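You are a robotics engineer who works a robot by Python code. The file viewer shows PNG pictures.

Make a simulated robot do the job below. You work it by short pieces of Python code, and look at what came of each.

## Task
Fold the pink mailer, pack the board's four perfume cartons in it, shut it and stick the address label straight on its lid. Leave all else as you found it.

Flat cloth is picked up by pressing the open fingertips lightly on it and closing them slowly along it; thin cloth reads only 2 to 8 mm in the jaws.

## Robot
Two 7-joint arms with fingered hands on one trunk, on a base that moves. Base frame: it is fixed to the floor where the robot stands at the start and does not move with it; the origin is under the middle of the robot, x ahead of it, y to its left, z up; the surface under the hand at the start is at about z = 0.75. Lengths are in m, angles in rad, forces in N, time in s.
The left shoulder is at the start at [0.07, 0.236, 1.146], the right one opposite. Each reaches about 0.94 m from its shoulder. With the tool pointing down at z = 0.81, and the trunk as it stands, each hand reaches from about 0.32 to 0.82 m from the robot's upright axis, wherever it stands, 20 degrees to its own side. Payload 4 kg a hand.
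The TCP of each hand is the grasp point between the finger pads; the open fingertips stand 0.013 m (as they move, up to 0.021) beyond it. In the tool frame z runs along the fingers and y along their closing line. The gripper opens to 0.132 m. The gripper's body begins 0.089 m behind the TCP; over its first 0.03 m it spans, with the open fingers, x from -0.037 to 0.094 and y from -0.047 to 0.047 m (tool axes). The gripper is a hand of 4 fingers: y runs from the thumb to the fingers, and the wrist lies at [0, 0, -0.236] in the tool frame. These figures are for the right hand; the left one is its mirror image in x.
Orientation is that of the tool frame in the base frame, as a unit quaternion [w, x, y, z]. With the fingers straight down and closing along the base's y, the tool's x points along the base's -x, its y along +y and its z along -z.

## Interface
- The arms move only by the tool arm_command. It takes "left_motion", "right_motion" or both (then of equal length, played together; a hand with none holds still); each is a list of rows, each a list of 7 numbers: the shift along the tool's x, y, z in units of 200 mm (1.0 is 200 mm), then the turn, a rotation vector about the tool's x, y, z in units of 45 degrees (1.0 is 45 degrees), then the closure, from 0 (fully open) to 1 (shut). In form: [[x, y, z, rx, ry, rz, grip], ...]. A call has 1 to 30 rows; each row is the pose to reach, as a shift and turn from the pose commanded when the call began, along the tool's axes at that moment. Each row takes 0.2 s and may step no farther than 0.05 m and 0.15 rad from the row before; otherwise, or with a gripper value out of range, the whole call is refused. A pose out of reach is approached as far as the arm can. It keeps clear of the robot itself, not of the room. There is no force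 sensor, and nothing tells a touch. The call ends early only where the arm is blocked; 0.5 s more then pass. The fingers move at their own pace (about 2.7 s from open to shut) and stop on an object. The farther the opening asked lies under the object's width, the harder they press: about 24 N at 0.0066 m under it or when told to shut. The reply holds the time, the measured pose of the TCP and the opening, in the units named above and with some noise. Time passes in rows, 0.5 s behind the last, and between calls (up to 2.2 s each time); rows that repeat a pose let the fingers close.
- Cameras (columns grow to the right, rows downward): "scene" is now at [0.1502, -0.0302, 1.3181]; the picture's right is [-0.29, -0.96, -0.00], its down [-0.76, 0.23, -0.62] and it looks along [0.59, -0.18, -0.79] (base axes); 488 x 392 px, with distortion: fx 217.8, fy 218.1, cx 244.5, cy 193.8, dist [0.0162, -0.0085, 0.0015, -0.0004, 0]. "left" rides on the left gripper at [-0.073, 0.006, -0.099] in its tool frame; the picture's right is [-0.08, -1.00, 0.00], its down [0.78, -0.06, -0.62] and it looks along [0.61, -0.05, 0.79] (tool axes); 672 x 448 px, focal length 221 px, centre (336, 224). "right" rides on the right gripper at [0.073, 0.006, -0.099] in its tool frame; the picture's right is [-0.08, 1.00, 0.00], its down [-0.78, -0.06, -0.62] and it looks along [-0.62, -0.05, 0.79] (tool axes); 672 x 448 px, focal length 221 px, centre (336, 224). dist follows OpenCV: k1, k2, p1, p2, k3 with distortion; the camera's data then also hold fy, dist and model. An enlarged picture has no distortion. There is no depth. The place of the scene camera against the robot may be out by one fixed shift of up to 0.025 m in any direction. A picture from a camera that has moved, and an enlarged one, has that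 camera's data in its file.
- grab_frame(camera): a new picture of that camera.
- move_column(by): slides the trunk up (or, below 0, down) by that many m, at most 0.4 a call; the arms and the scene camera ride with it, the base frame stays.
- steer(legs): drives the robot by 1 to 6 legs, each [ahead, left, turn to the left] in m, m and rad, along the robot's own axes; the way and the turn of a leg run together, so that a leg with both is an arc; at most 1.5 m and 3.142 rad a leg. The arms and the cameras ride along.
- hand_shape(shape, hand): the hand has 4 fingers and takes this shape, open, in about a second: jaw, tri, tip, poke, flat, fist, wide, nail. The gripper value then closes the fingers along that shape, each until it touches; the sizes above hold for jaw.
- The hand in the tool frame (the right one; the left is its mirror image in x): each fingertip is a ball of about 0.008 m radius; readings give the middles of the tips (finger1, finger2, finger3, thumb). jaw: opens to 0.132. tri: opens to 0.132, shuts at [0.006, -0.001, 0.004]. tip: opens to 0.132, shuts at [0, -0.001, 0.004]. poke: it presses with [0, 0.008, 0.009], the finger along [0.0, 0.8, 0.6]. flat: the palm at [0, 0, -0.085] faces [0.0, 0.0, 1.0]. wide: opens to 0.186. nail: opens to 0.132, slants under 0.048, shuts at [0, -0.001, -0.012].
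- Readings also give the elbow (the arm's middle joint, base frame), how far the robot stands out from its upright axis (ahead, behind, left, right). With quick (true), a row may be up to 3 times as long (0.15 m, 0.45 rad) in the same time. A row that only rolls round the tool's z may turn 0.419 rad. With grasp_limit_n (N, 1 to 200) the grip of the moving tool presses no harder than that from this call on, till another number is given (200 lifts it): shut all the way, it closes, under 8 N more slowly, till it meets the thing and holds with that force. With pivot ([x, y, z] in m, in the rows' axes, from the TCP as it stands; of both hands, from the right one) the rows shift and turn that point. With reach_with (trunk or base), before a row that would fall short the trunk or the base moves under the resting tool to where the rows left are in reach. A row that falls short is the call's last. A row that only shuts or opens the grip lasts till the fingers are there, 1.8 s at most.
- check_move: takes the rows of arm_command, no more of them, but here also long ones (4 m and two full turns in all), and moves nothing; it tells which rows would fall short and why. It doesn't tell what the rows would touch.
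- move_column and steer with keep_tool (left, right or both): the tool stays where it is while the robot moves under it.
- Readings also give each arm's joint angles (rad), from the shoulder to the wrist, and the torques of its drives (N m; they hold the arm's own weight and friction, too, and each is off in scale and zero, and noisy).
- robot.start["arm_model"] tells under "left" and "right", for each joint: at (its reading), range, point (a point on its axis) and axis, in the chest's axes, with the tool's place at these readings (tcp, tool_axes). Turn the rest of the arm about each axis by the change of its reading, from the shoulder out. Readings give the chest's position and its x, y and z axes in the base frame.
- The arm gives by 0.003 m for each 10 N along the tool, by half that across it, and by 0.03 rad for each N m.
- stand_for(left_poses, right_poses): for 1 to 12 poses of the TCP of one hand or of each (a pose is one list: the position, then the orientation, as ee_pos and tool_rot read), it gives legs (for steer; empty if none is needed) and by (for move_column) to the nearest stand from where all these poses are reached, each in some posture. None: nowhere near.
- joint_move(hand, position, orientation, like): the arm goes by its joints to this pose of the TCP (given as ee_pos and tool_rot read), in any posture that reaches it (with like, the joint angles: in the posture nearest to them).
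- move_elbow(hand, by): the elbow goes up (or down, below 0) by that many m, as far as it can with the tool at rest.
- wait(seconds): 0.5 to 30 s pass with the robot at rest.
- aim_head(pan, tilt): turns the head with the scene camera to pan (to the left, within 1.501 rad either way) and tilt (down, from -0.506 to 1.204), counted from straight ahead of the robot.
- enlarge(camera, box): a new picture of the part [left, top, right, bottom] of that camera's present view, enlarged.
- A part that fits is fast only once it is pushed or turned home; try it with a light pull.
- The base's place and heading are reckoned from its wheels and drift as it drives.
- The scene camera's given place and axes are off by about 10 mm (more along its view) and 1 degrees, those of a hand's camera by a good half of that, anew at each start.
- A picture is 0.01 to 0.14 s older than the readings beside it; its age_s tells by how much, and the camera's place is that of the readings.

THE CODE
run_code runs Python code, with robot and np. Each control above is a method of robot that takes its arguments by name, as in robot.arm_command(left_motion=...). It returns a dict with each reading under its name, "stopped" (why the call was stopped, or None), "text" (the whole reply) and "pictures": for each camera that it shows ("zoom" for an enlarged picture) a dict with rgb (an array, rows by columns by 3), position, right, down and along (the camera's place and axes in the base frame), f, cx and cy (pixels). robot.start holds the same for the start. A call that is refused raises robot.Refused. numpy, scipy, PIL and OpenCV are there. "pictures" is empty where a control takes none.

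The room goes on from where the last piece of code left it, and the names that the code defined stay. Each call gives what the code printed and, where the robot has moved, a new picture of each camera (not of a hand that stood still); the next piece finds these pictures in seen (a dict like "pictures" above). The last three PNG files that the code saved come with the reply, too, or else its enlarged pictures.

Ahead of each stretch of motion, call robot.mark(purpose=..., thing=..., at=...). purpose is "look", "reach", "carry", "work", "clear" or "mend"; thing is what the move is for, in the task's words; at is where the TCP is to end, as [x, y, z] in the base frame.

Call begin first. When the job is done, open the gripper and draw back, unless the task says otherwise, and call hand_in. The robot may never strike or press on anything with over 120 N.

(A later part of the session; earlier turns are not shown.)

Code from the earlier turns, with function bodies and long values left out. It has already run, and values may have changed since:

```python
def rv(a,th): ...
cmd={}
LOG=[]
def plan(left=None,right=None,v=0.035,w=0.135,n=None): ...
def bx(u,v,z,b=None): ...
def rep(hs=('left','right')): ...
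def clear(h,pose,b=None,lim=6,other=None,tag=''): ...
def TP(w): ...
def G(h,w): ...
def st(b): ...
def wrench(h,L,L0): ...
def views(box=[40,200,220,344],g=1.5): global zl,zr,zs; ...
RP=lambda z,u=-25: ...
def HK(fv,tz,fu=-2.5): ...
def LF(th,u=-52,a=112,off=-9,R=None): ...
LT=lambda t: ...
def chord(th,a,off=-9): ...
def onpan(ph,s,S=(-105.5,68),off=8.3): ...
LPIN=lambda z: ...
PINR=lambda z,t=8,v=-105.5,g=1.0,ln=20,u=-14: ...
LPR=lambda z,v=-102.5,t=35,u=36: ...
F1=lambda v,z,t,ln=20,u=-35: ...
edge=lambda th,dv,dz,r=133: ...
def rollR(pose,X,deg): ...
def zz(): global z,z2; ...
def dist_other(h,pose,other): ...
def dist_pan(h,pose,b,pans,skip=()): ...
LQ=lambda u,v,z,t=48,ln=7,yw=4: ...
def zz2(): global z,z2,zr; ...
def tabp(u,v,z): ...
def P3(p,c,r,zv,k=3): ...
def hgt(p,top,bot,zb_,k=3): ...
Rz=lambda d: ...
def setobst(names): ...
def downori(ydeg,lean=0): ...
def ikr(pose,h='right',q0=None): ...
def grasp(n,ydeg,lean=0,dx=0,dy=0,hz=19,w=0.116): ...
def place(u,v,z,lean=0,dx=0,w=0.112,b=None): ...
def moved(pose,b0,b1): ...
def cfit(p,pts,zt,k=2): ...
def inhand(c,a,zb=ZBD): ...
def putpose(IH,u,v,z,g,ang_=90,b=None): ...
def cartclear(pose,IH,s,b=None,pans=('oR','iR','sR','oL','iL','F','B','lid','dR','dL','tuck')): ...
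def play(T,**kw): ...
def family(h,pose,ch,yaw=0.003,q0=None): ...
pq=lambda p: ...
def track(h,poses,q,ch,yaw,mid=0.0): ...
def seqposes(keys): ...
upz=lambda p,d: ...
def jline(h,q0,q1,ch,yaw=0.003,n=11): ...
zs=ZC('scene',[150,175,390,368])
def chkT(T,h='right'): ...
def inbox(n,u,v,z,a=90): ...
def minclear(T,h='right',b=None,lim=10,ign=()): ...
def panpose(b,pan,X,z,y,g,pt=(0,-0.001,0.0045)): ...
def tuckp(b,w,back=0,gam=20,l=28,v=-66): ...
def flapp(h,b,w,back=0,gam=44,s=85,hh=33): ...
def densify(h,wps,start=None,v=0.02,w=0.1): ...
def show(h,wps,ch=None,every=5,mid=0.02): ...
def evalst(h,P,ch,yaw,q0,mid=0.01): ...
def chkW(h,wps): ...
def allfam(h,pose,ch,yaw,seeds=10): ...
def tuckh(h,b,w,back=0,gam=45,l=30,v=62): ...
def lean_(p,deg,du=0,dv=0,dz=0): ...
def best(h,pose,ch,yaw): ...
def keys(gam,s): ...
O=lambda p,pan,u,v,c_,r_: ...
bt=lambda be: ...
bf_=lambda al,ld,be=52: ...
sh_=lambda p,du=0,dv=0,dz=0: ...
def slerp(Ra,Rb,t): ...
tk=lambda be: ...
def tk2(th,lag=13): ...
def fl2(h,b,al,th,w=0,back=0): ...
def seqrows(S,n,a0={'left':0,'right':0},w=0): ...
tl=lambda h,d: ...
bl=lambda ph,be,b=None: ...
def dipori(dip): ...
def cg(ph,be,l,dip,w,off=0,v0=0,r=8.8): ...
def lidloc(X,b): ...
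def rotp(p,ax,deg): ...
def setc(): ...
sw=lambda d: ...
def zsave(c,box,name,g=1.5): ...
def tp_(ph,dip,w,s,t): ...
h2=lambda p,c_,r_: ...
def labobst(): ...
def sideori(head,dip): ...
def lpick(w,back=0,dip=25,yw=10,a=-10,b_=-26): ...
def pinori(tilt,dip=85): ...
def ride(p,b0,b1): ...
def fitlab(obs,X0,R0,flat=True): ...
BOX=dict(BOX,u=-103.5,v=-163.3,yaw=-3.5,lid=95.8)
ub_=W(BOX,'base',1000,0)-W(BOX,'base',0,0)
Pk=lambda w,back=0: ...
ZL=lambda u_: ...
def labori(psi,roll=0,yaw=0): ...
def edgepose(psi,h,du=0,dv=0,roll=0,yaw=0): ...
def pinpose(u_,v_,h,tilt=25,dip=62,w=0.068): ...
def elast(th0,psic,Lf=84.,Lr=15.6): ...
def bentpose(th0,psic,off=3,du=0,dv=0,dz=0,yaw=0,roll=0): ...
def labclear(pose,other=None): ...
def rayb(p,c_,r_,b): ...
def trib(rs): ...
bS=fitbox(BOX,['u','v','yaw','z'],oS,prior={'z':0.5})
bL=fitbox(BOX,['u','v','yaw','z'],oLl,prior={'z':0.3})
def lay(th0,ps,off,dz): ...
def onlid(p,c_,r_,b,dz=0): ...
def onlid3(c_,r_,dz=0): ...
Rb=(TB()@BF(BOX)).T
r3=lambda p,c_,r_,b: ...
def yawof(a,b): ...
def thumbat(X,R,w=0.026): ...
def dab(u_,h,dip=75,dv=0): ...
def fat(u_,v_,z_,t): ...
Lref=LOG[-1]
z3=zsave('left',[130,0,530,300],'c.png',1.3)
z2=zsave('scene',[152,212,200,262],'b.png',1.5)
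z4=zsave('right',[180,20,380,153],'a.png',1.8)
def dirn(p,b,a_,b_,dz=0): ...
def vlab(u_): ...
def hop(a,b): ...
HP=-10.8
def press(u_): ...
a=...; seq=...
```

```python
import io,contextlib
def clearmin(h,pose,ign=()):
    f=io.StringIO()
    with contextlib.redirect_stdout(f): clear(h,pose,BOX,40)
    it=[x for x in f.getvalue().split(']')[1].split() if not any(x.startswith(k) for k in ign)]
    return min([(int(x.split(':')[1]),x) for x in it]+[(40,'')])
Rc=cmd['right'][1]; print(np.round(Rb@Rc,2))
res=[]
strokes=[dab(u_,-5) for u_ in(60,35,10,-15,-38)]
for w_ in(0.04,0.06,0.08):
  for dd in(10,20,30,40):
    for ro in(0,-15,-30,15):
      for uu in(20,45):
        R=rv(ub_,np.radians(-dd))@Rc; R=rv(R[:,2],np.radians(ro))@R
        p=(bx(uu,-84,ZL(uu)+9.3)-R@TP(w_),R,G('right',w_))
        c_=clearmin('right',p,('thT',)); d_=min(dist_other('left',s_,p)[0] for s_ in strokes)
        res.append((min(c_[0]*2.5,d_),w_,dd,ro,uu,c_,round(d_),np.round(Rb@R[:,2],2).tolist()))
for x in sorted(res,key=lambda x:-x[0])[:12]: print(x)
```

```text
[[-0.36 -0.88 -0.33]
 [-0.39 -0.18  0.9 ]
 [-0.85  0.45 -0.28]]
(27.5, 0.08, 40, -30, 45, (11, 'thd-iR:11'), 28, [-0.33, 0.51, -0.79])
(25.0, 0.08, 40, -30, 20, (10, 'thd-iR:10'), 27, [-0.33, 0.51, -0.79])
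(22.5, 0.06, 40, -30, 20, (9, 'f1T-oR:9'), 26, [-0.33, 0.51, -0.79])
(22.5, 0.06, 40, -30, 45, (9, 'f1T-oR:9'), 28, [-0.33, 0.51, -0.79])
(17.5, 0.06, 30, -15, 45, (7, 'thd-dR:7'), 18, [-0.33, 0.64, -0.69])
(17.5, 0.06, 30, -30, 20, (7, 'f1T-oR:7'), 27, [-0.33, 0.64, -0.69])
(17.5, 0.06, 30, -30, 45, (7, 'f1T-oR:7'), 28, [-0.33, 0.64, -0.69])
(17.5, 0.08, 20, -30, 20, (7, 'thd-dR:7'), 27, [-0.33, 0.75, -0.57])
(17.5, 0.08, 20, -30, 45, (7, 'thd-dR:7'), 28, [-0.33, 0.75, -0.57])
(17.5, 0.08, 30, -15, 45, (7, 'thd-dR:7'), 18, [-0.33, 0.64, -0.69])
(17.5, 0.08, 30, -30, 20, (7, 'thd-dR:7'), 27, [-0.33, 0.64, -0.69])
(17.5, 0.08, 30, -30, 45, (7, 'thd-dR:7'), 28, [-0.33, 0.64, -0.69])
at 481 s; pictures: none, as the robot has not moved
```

```python
RH=rv(ub_,np.radians(-42))@Rc; RH=rv(RH[:,2],np.radians(-28))@RH
def hold(h,u_=38,v_=-85): return (bx(u_,v_,ZL(u_)+9.3+h)-RH@TP(0.08),RH,G('right',0.08))
T=plan(right=[hold(22,42,-98),hold(4)]); print(len(T['right']))
minclear(T['right']+[hold(0)],'right',lim=18)
print([round(dist_other('left',cmd['left'],b)[0]) for b in T['right']], [dist_other('left',s_,hold(0)) for s_ in strokes])
chkT(T['right']+[hold(-8)],'right')
```

```text
8
 [-5, -108, 102] thT-lid:17 thT-dR:17 thT-sR:16 thT-iR:16
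 [-8, -100, 89] thT-lid:5 thT-eBR:15 thT-dR:9 thd-oR:17 thT-sR:12 thT-iR:12
 [-8, -100, 85] thT-lid:1 thT-eBR:13 thT-dR:7 f1T-oR:17 thd-oR:15 f1T-sR:17 thd-sR:10 thd-iR:10
[73, 70, 69, 64, 55, 46, 36, 28] [(np.float64(29.801119629561867), 'f3d', 'thT'), (np.float64(28.572424587286754), 'f3d', 'thT'), (np.float64(29.842517944586454), 'fin', 'fin'), (np.float64(32.03875223909049), 'f3m', 'f3T'), (np.float64(28.712028531553514), 'f3m', 'f3T')]
every row is in reach
at 481 s; pictures: scene
```

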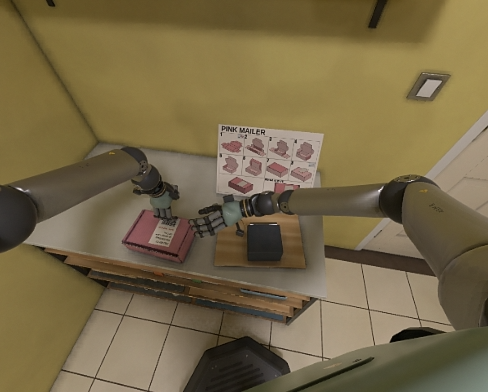

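```python
robot.mark(purpose='reach',thing='pink mailer',at=[float(x) for x in hold(0)[0]])
r=play(T); LrefR=LOG[-1]
robot.mark(purpose='work',thing='pink mailer',at=[float(x) for x in hold(-8)[0]])
r=play({'right':[hold(-3),hold(-8)],'left':[dab(58.5,-8),dab(59,-5)]}); rep(); print(wrench('left',LOG[-1],Lref)[2],wrench('right',LOG[-1],LrefR)[2])
views([118,185,218,265])
```

```text
left t=483.9 tcp(box) [100.9 -15.   89.3] err [ 2.3 -1.5  6. ] rot [-0.05  0.25 -0.15] w 0.0697 elb [ 0.25  -0.034  1.265] q [ 1.31  0.15 -1.9   0.82 -0.88 -0.01 -1.33]
   tool [[-23.2, 42.2, 5.3], [0.2, 43.1, 6.1], [23.5, 44.1, 6.0], [-0.4, -42.5, 4.1]]
   box [[60.5, 6.6, 73.4], [60.8, -16.8, 72.4], [60.7, -40.1, 72.3], [142.9, -12.9, 96.2]] tq [20.32, 1.83, 4.89, 0.64, -0.49, 0.12, 0.24]
right t=483.9 tcp(box) [ -5.2 -99.8  87.3] err [ 2.5 -0.2  9.8] rot [ 0.91 -1.48 -0.33] w 0.0794 elb [ 0.436 -0.557  1.257] q [ 1.28  0.26 -2.02  1.21 -0.46  0.27 -0.21]
   tool [[23.6, 48.4, 4.8], [-0.3, 48.1, 6.5], [-23.0, 48.1, 5.6], [-0.6, -47.4, 2.9]]
   box [[-50.0, -129.2, 80.0], [-52.7, -108.5, 91.8], [-54.9, -90.2, 105.0], [38.7, -85.8, 75.9]] tq [13.31, -0.8, 1.31, -0.54, -1.17, -0.23, 0.28]
[ 1.3 -1.4  8.5] [ 1.6 -1.1 15.4]
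at 484 s; pictures: scene, right, left, s.png, r.png, l.png
```

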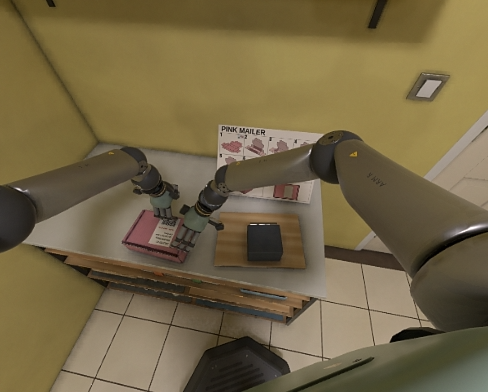

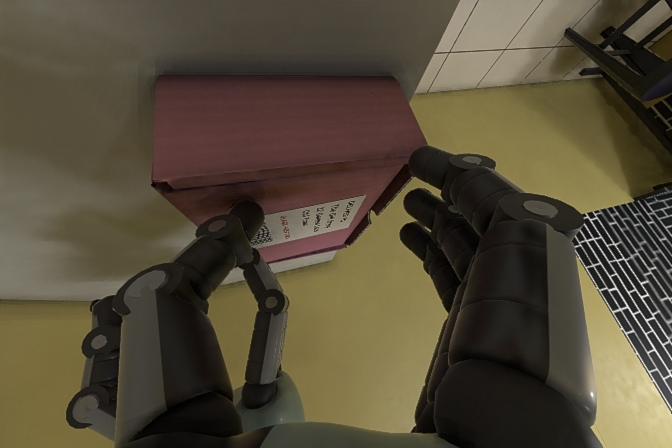

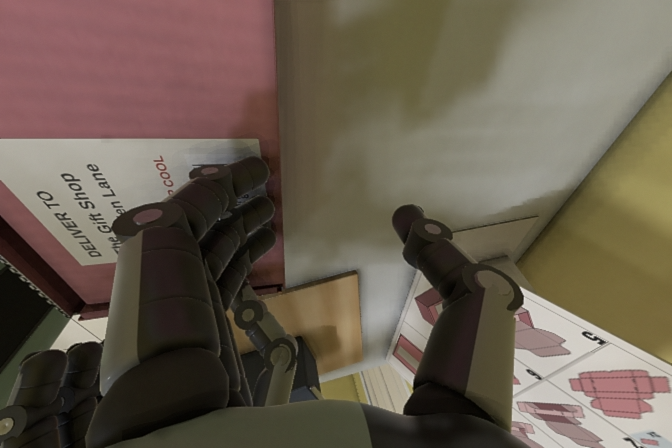

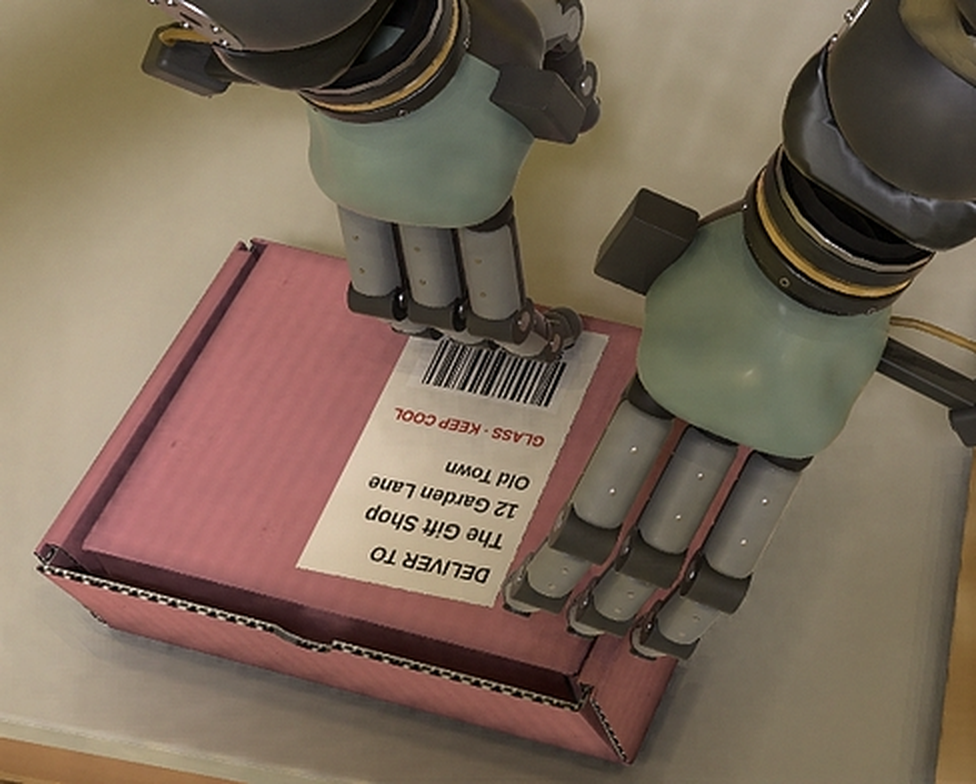

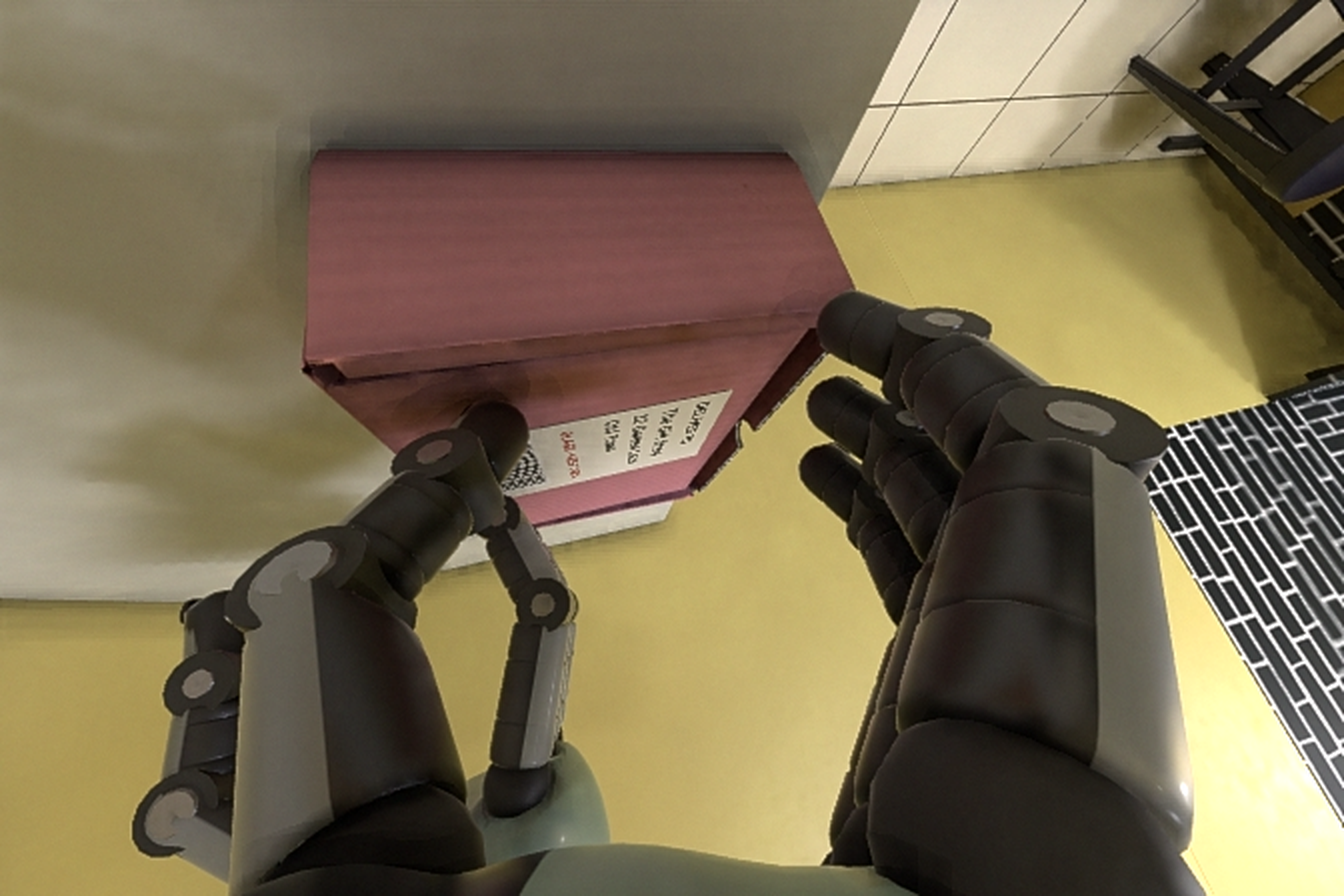

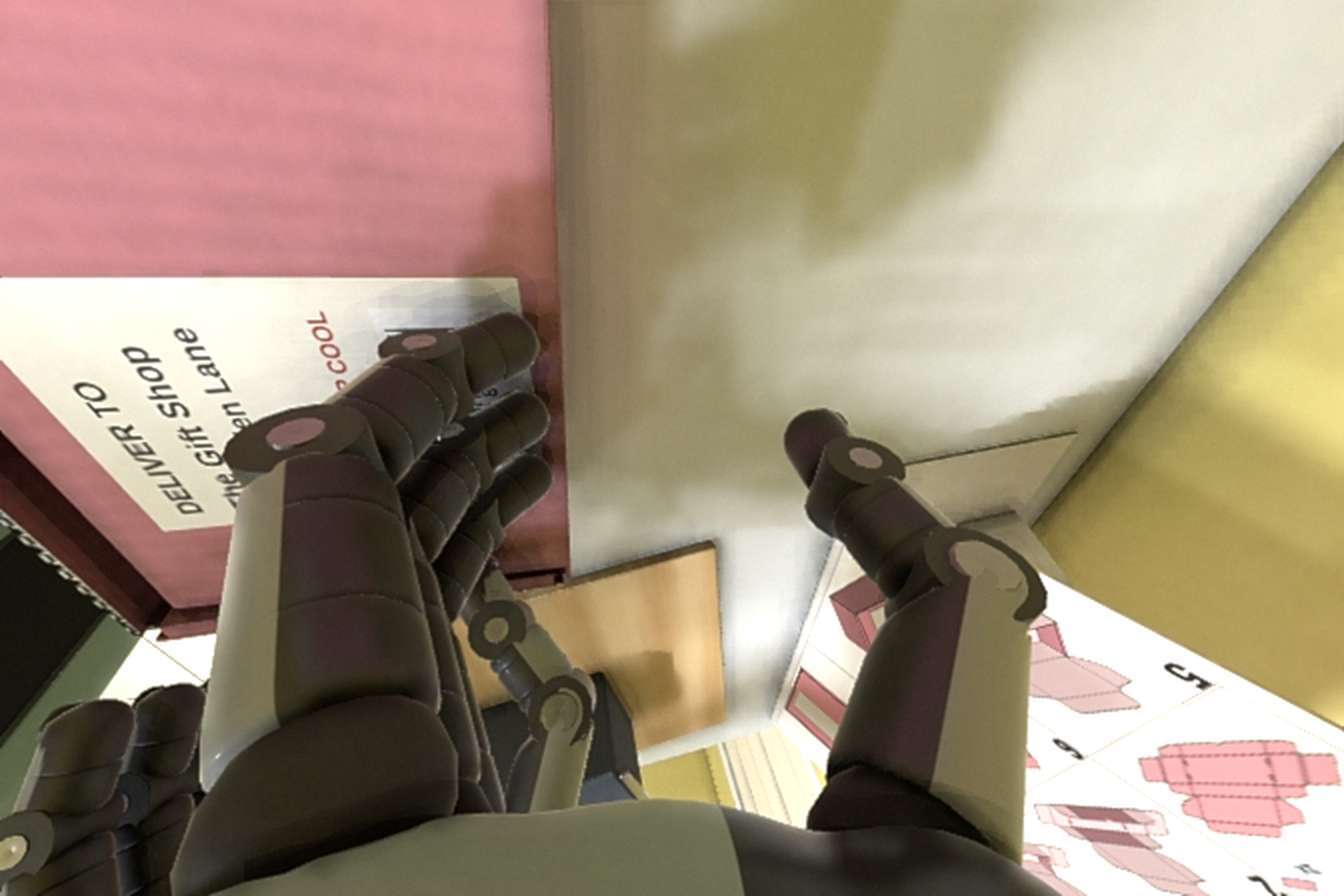

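```python
zs0=zs
seq=[dab(u_,-5) for u_ in(55,49,43,40)]
robot.mark(purpose='work',thing='address label',at=[float(x) for x in seq[-1][0]])
r=play({'left':seq}); rep(); print(wrench('left',LOG[-1],Lref)[2],wrench('right',LOG[-1],LrefR)[2])
views([118,185,218,265])
```

```text
left t=485.2 tcp(box) [ 82.6 -16.4  85.7] err [ 3.1 -2.   3.1] rot [-0.2   0.09 -0.17] w 0.0675 elb [ 0.236 -0.011  1.266] q [ 1.31  0.23 -1.88  0.96 -0.87 -0.07 -1.3 ]
   tool [[-22.8, 41.5, 4.6], [0.3, 40.6, 5.4], [22.6, 42.1, 5.2], [-0.4, -42.5, 4.1]]
   box [[42.8, 4.8, 70.5], [44.8, -18.2, 70.0], [44.2, -40.6, 69.9], [124.7, -14.3, 92.7]] tq [21.24, 2.11, 5.72, 0.36, -0.46, 0.17, 0.16]
right t=485.2 tcp(box) [  -7.1 -100.1   86.5] err [ 0.6 -0.4  9. ] rot [ 0.72 -1.49 -0.39] w 0.0808 elb [ 0.438 -0.558  1.256] q [ 1.29  0.26 -2.02  1.21 -0.46  0.26 -0.2 ]
   tool [[23.6, 48.4, 4.8], [-0.3, 48.1, 6.5], [-23.0, 48.1, 5.6], [0.0, -48.0, 4.6]]
   box [[-51.9, -129.5, 79.3], [-54.6, -108.7, 91.0], [-56.7, -90.4, 104.2], [37.0, -85.7, 73.2]] tq [13.2, -0.26, 1.65, -1.67, -0.78, -0.76, 0.29]
[ 1.7 -1.3  6.5] [-0.1 -3.5 17.6]
at 485 s; pictures: scene, left, s.png, r.png, l.png
```

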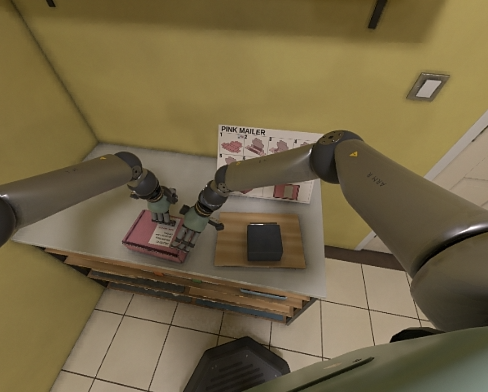

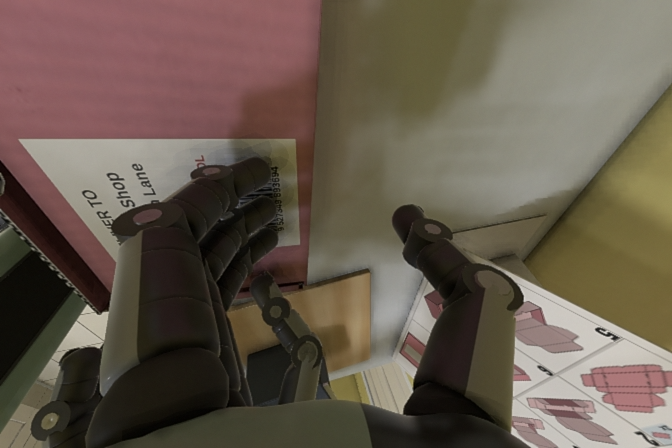

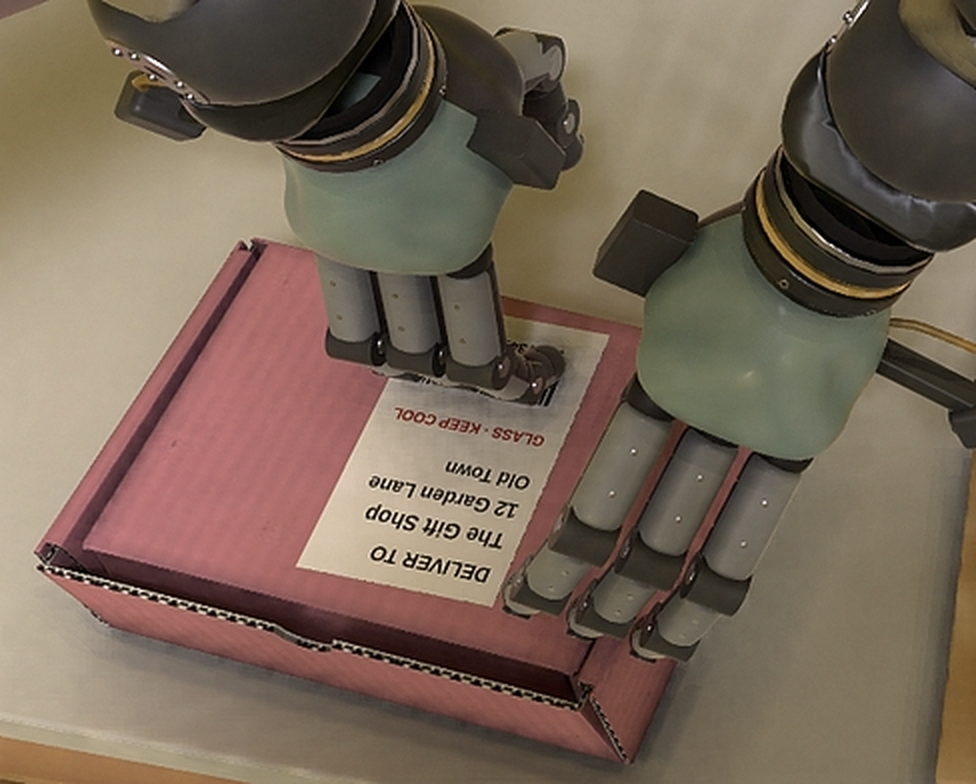

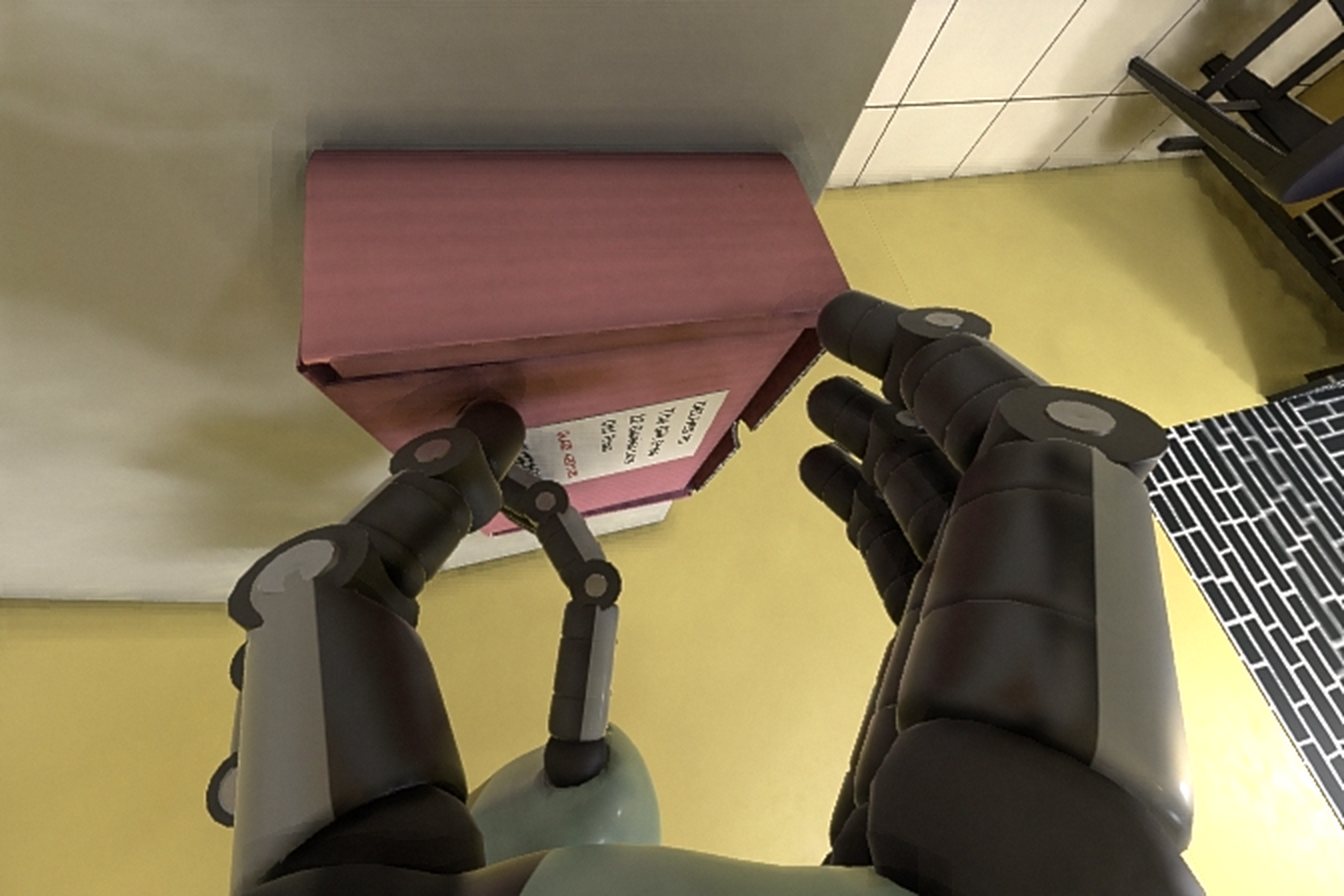

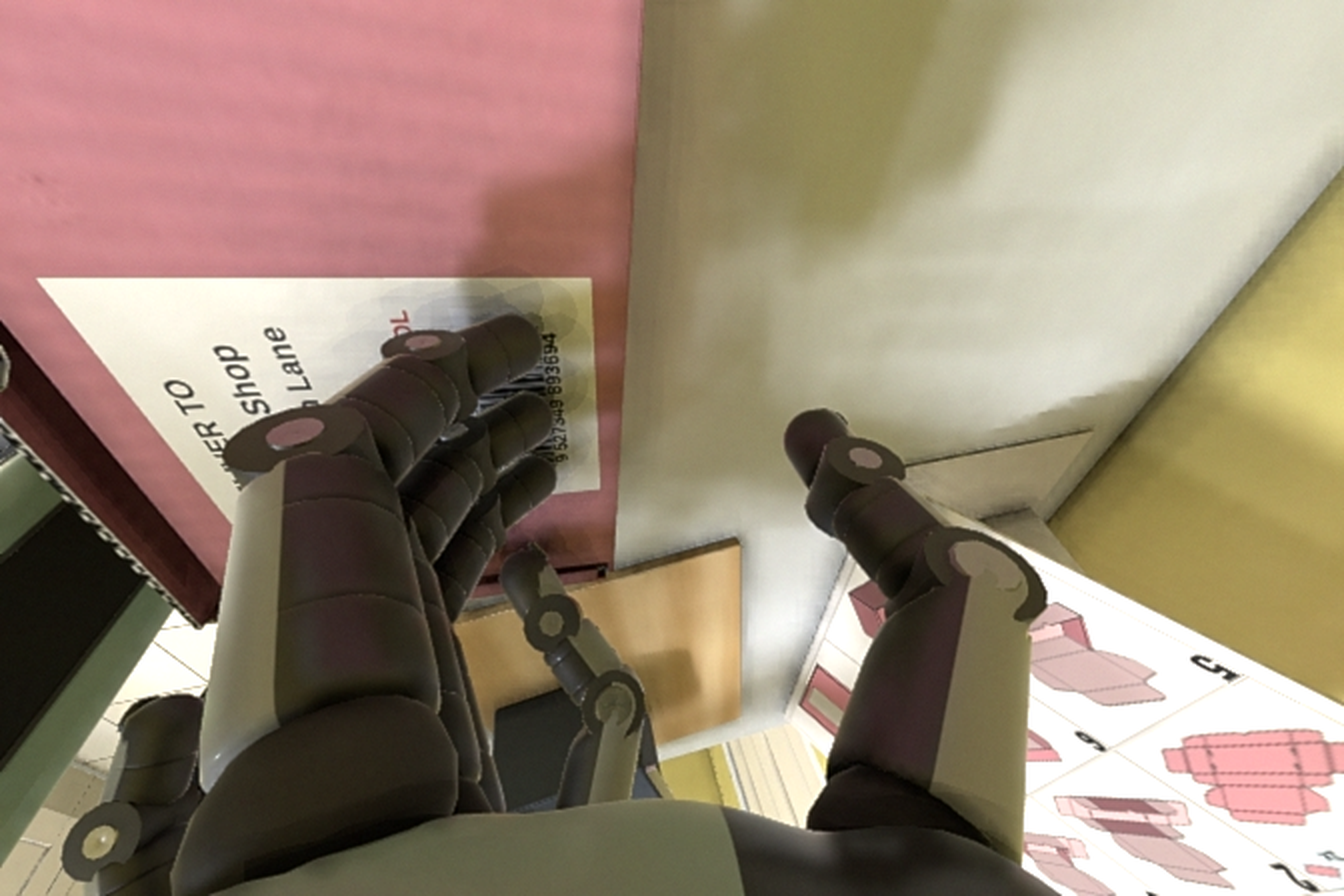

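```python
seq=[dab(u_,-6.5) for u_ in(35,26,15,4,-7,-18,-28,-36,-42)]
print([round(dist_other('left',s_,cmd['right'])[0]) for s_ in seq]); chkT(seq,'left')
robot.mark(purpose='work',thing='address label',at=[float(x) for x in seq[-1][0]])
r=play({'left':seq}); rep(); print(wrench('left',LOG[-1],Lref)[2],wrench('right',LOG[-1],LrefR)[2])
views([118,185,218,265])
cl=cmd['left']; cr=cmd['right']
FL_=(bx(-70,170,230),pinori(20,65),0.0); FR_=(bx(-30,-250,230),cr[1],0.0)
wl=[sh_(cl,dz=24),(sh_(cl,du=-12,dv=35,dz=80)[0],slerp(cl[1],FL_[1],0.3),0.45),FL_]
wr=[sh_(cr,dz=26),(sh_(cr,dv=-35,dz=85)[0],cr[1],0.4),FR_]
T=plan(left=wl,right=wr,v=0.03); print(len(T['left']))
minclear(T['left'],'left',lim=20); minclear(T['right'],'right',lim=20)
print([round(dist_other('left',a,b)[0]) for a,b in zip(T['left'],T['right'])]); chkT(T['left'],'left'); chkT(T['right'],'right')
```

```text
[29, 30, 30, 29, 30, 32, 30, 29, 29]
every row is in reach
left t=487.5 tcp(box) [ -0.1 -20.4  84.7] err [ 2.4 -2.2  6.3] rot [-0.2   0.09 -0.17] w 0.0671 elb [0.19  0.059 1.274] q [ 1.32  0.47 -1.91  1.38 -0.84 -0.24 -1.19]
   tool [[-23.4, 43.7, 5.2], [0.3, 40.6, 5.4], [22.6, 42.1, 5.2], [-0.4, -42.5, 4.1]]
   box [[-41.8, 1.4, 68.3], [-37.9, -22.2, 69.0], [-38.5, -44.5, 68.9], [42.0, -18.3, 91.7]] tq [17.44, 1.69, 5.52, 1.32, -0.86, 0.52, 0.22]
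right t=487.5 tcp(box) [ -8.2 -99.6  86.8] err [-0.5  0.2  9.3] rot [ 0.67 -1.43 -0.28] w 0.0817 elb [ 0.438 -0.558  1.256] q [ 1.29  0.26 -2.02  1.21 -0.46  0.26 -0.2 ]
   tool [[23.6, 48.4, 4.8], [-0.3, 48.1, 6.5], [-23.0, 48.1, 5.6], [-0.3, -49.8, 2.8]]
   box [[-52.9, -129.0, 79.6], [-55.7, -108.3, 91.3], [-57.8, -89.9, 104.5], [38.0, -85.3, 74.7]] tq [14.39, 0.9, 1.78, -2.06, -0.58, -1.28, 0.28]
[ 2.3  0.6 10.8] [-1.8 -3.8 17.3]
14
[-3, -18, 93] f1T-lid:10 f2T-lid:10 f3T-lid:10 f1T-tuck:18 f2d-tuck:19 f3d-tuck:19
[-8, -100, 90] thT-lid:6 thT-eBR:16 thT-dR:10 thd-oR:17 thT-sR:12 thT-iR:12
[29, 42, 63, 84, 107, 139, 172, 206, 240, 273, 307, 341, 375, 392]
every row is in reach
every row is in reach
at 487 s; pictures: scene, left, s.png, r.png, l.png
```

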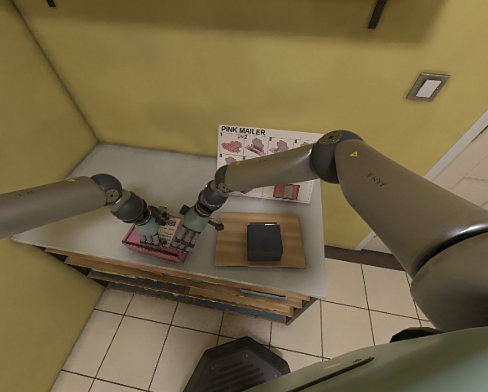

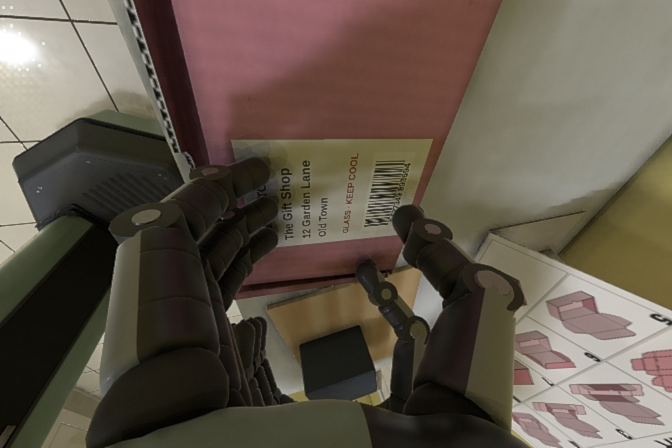

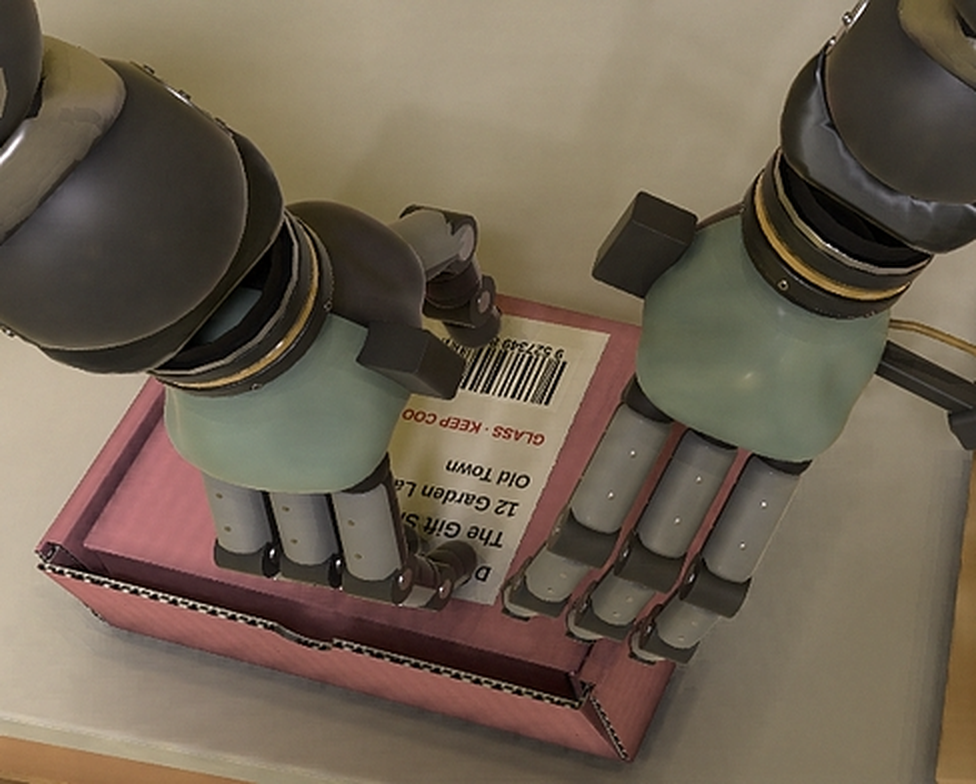

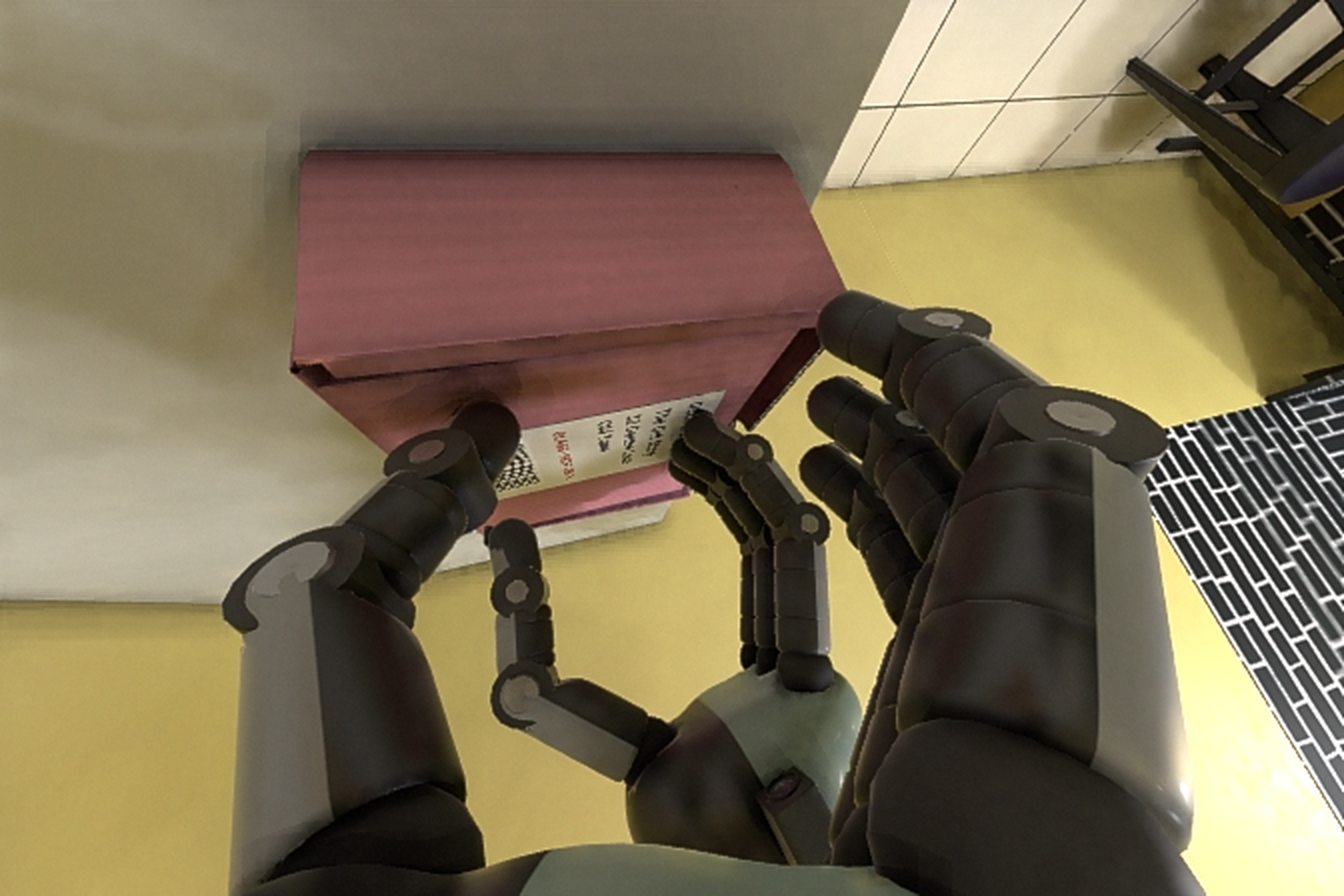

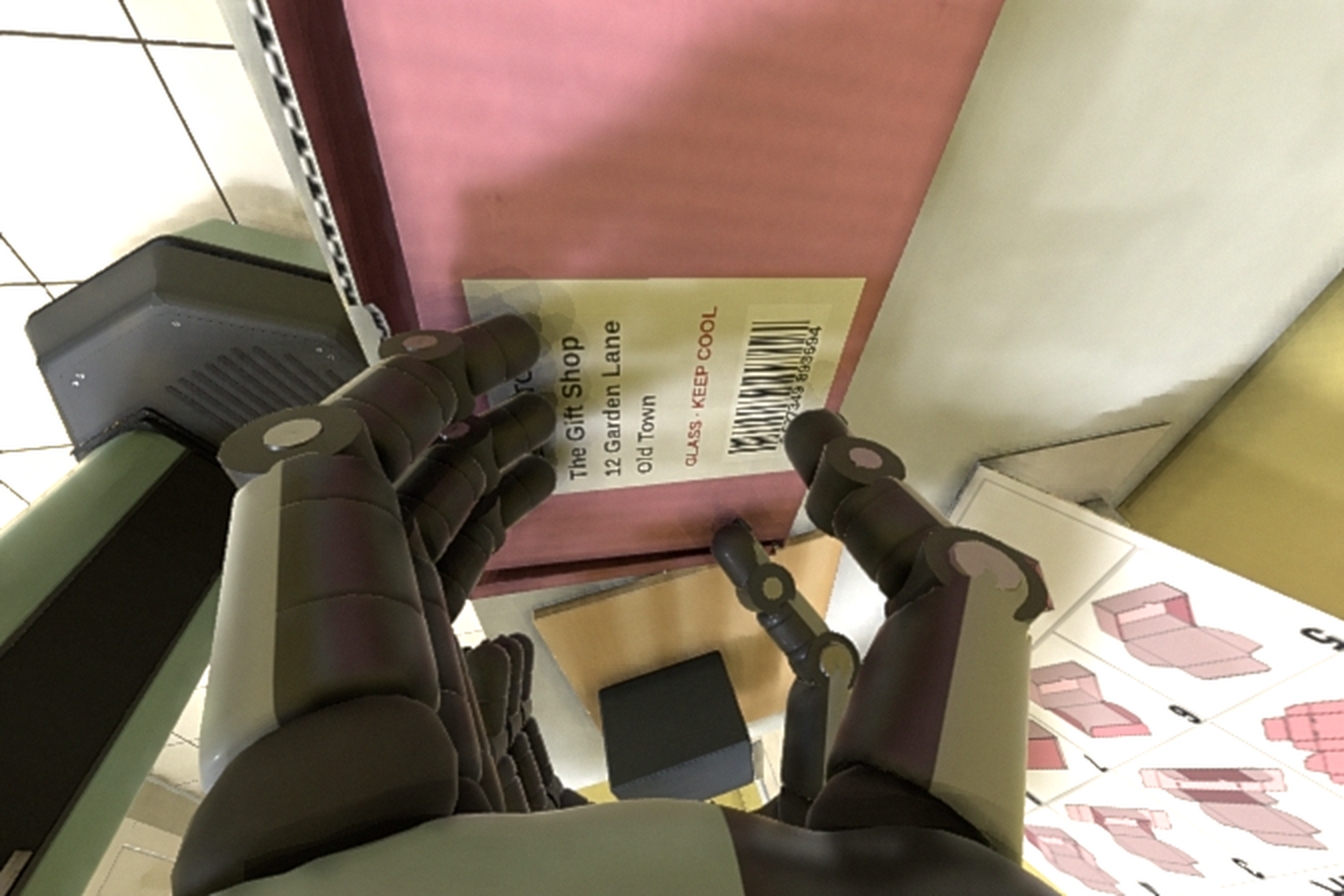

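```python
FL_=(bx(-70,140,215),pinori(15,68),0.0); FR_=(bx(-25,-235,215),cr[1],0.0)
wl=[sh_(cl,dz=24),(sh_(cl,du=-12,dv=35,dz=80)[0],slerp(cl[1],FL_[1],0.3),0.45),FL_]
wr=[sh_(cr,dz=26),(sh_(cr,dv=-35,dz=85)[0],cr[1],0.4),FR_]
T=plan(left=wl,right=wr,v=0.028); print(len(T['left']))
minclear(T['left'],'left',lim=20); minclear(T['right'],'right',lim=20)
robot.mark(purpose='clear',thing='pink mailer',at=[float(x) for x in FL_[0]])
r=play(T); rep()
views([118,185,218,265])
```

```text
14
[-3, -18, 92] f1T-lid:10 f2T-lid:10 f3T-lid:10 f1d-tuck:18 f2d-tuck:18 f3d-tuck:19
[-8, -100, 90] thT-lid:5 thT-eBR:15 thT-dR:10 f1T-oR:20 thd-oR:17 f1T-sR:20 thT-sR:12 thT-iR:12
left t=491.5 tcp(box) [-68.7 139.3 215.8] err [ 1.2 -0.7  0.8] rot [-0.05  0.1  -0.25] w 0.182 elb [0.064 0.157 1.342] q [ 1.48  0.96 -1.82  1.43 -0.87  0.26 -1.52]
   tool [[-22.8, 100.2, -10.9], [-0.1, 100.1, -11.0], [21.4, 99.8, -10.5], [-0.2, -98.7, -14.3]]
   box [[-165.7, 154.7, 183.5], [-165.7, 132.8, 189.6], [-165.3, 111.9, 194.8], [17.6, 152.2, 264.1]] tq [21.69, 1.73, 11.24, 0.89, 0.79, 0.3, 0.23]
right t=491.5 tcp(box) [ -23.9 -235.4  214. ] err [ 1.1 -0.5 -1. ] rot [-0.12  0.16  0.04] w 0.1837 elb [ 0.44  -0.72   1.345] q [ 1.53  0.75 -1.99  1.89 -0.61  0.16 -0.13]
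   tool [[23.0, 99.7, -10.9], [0.2, 99.4, -11.1], [-22.9, 100.2, -11.7], [0.3, -100.4, -16.2]]
   box [[-111.7, -285.4, 233.3], [-113.5, -266.4, 245.7], [-116.3, -247.5, 258.8], [75.8, -217.8, 203.9]] tq [18.32, -0.1, 8.31, 1.41, 0.92, 0.4, 0.02]
at 492 s; pictures: scene, right, left, s.png, r.png, l.png
```

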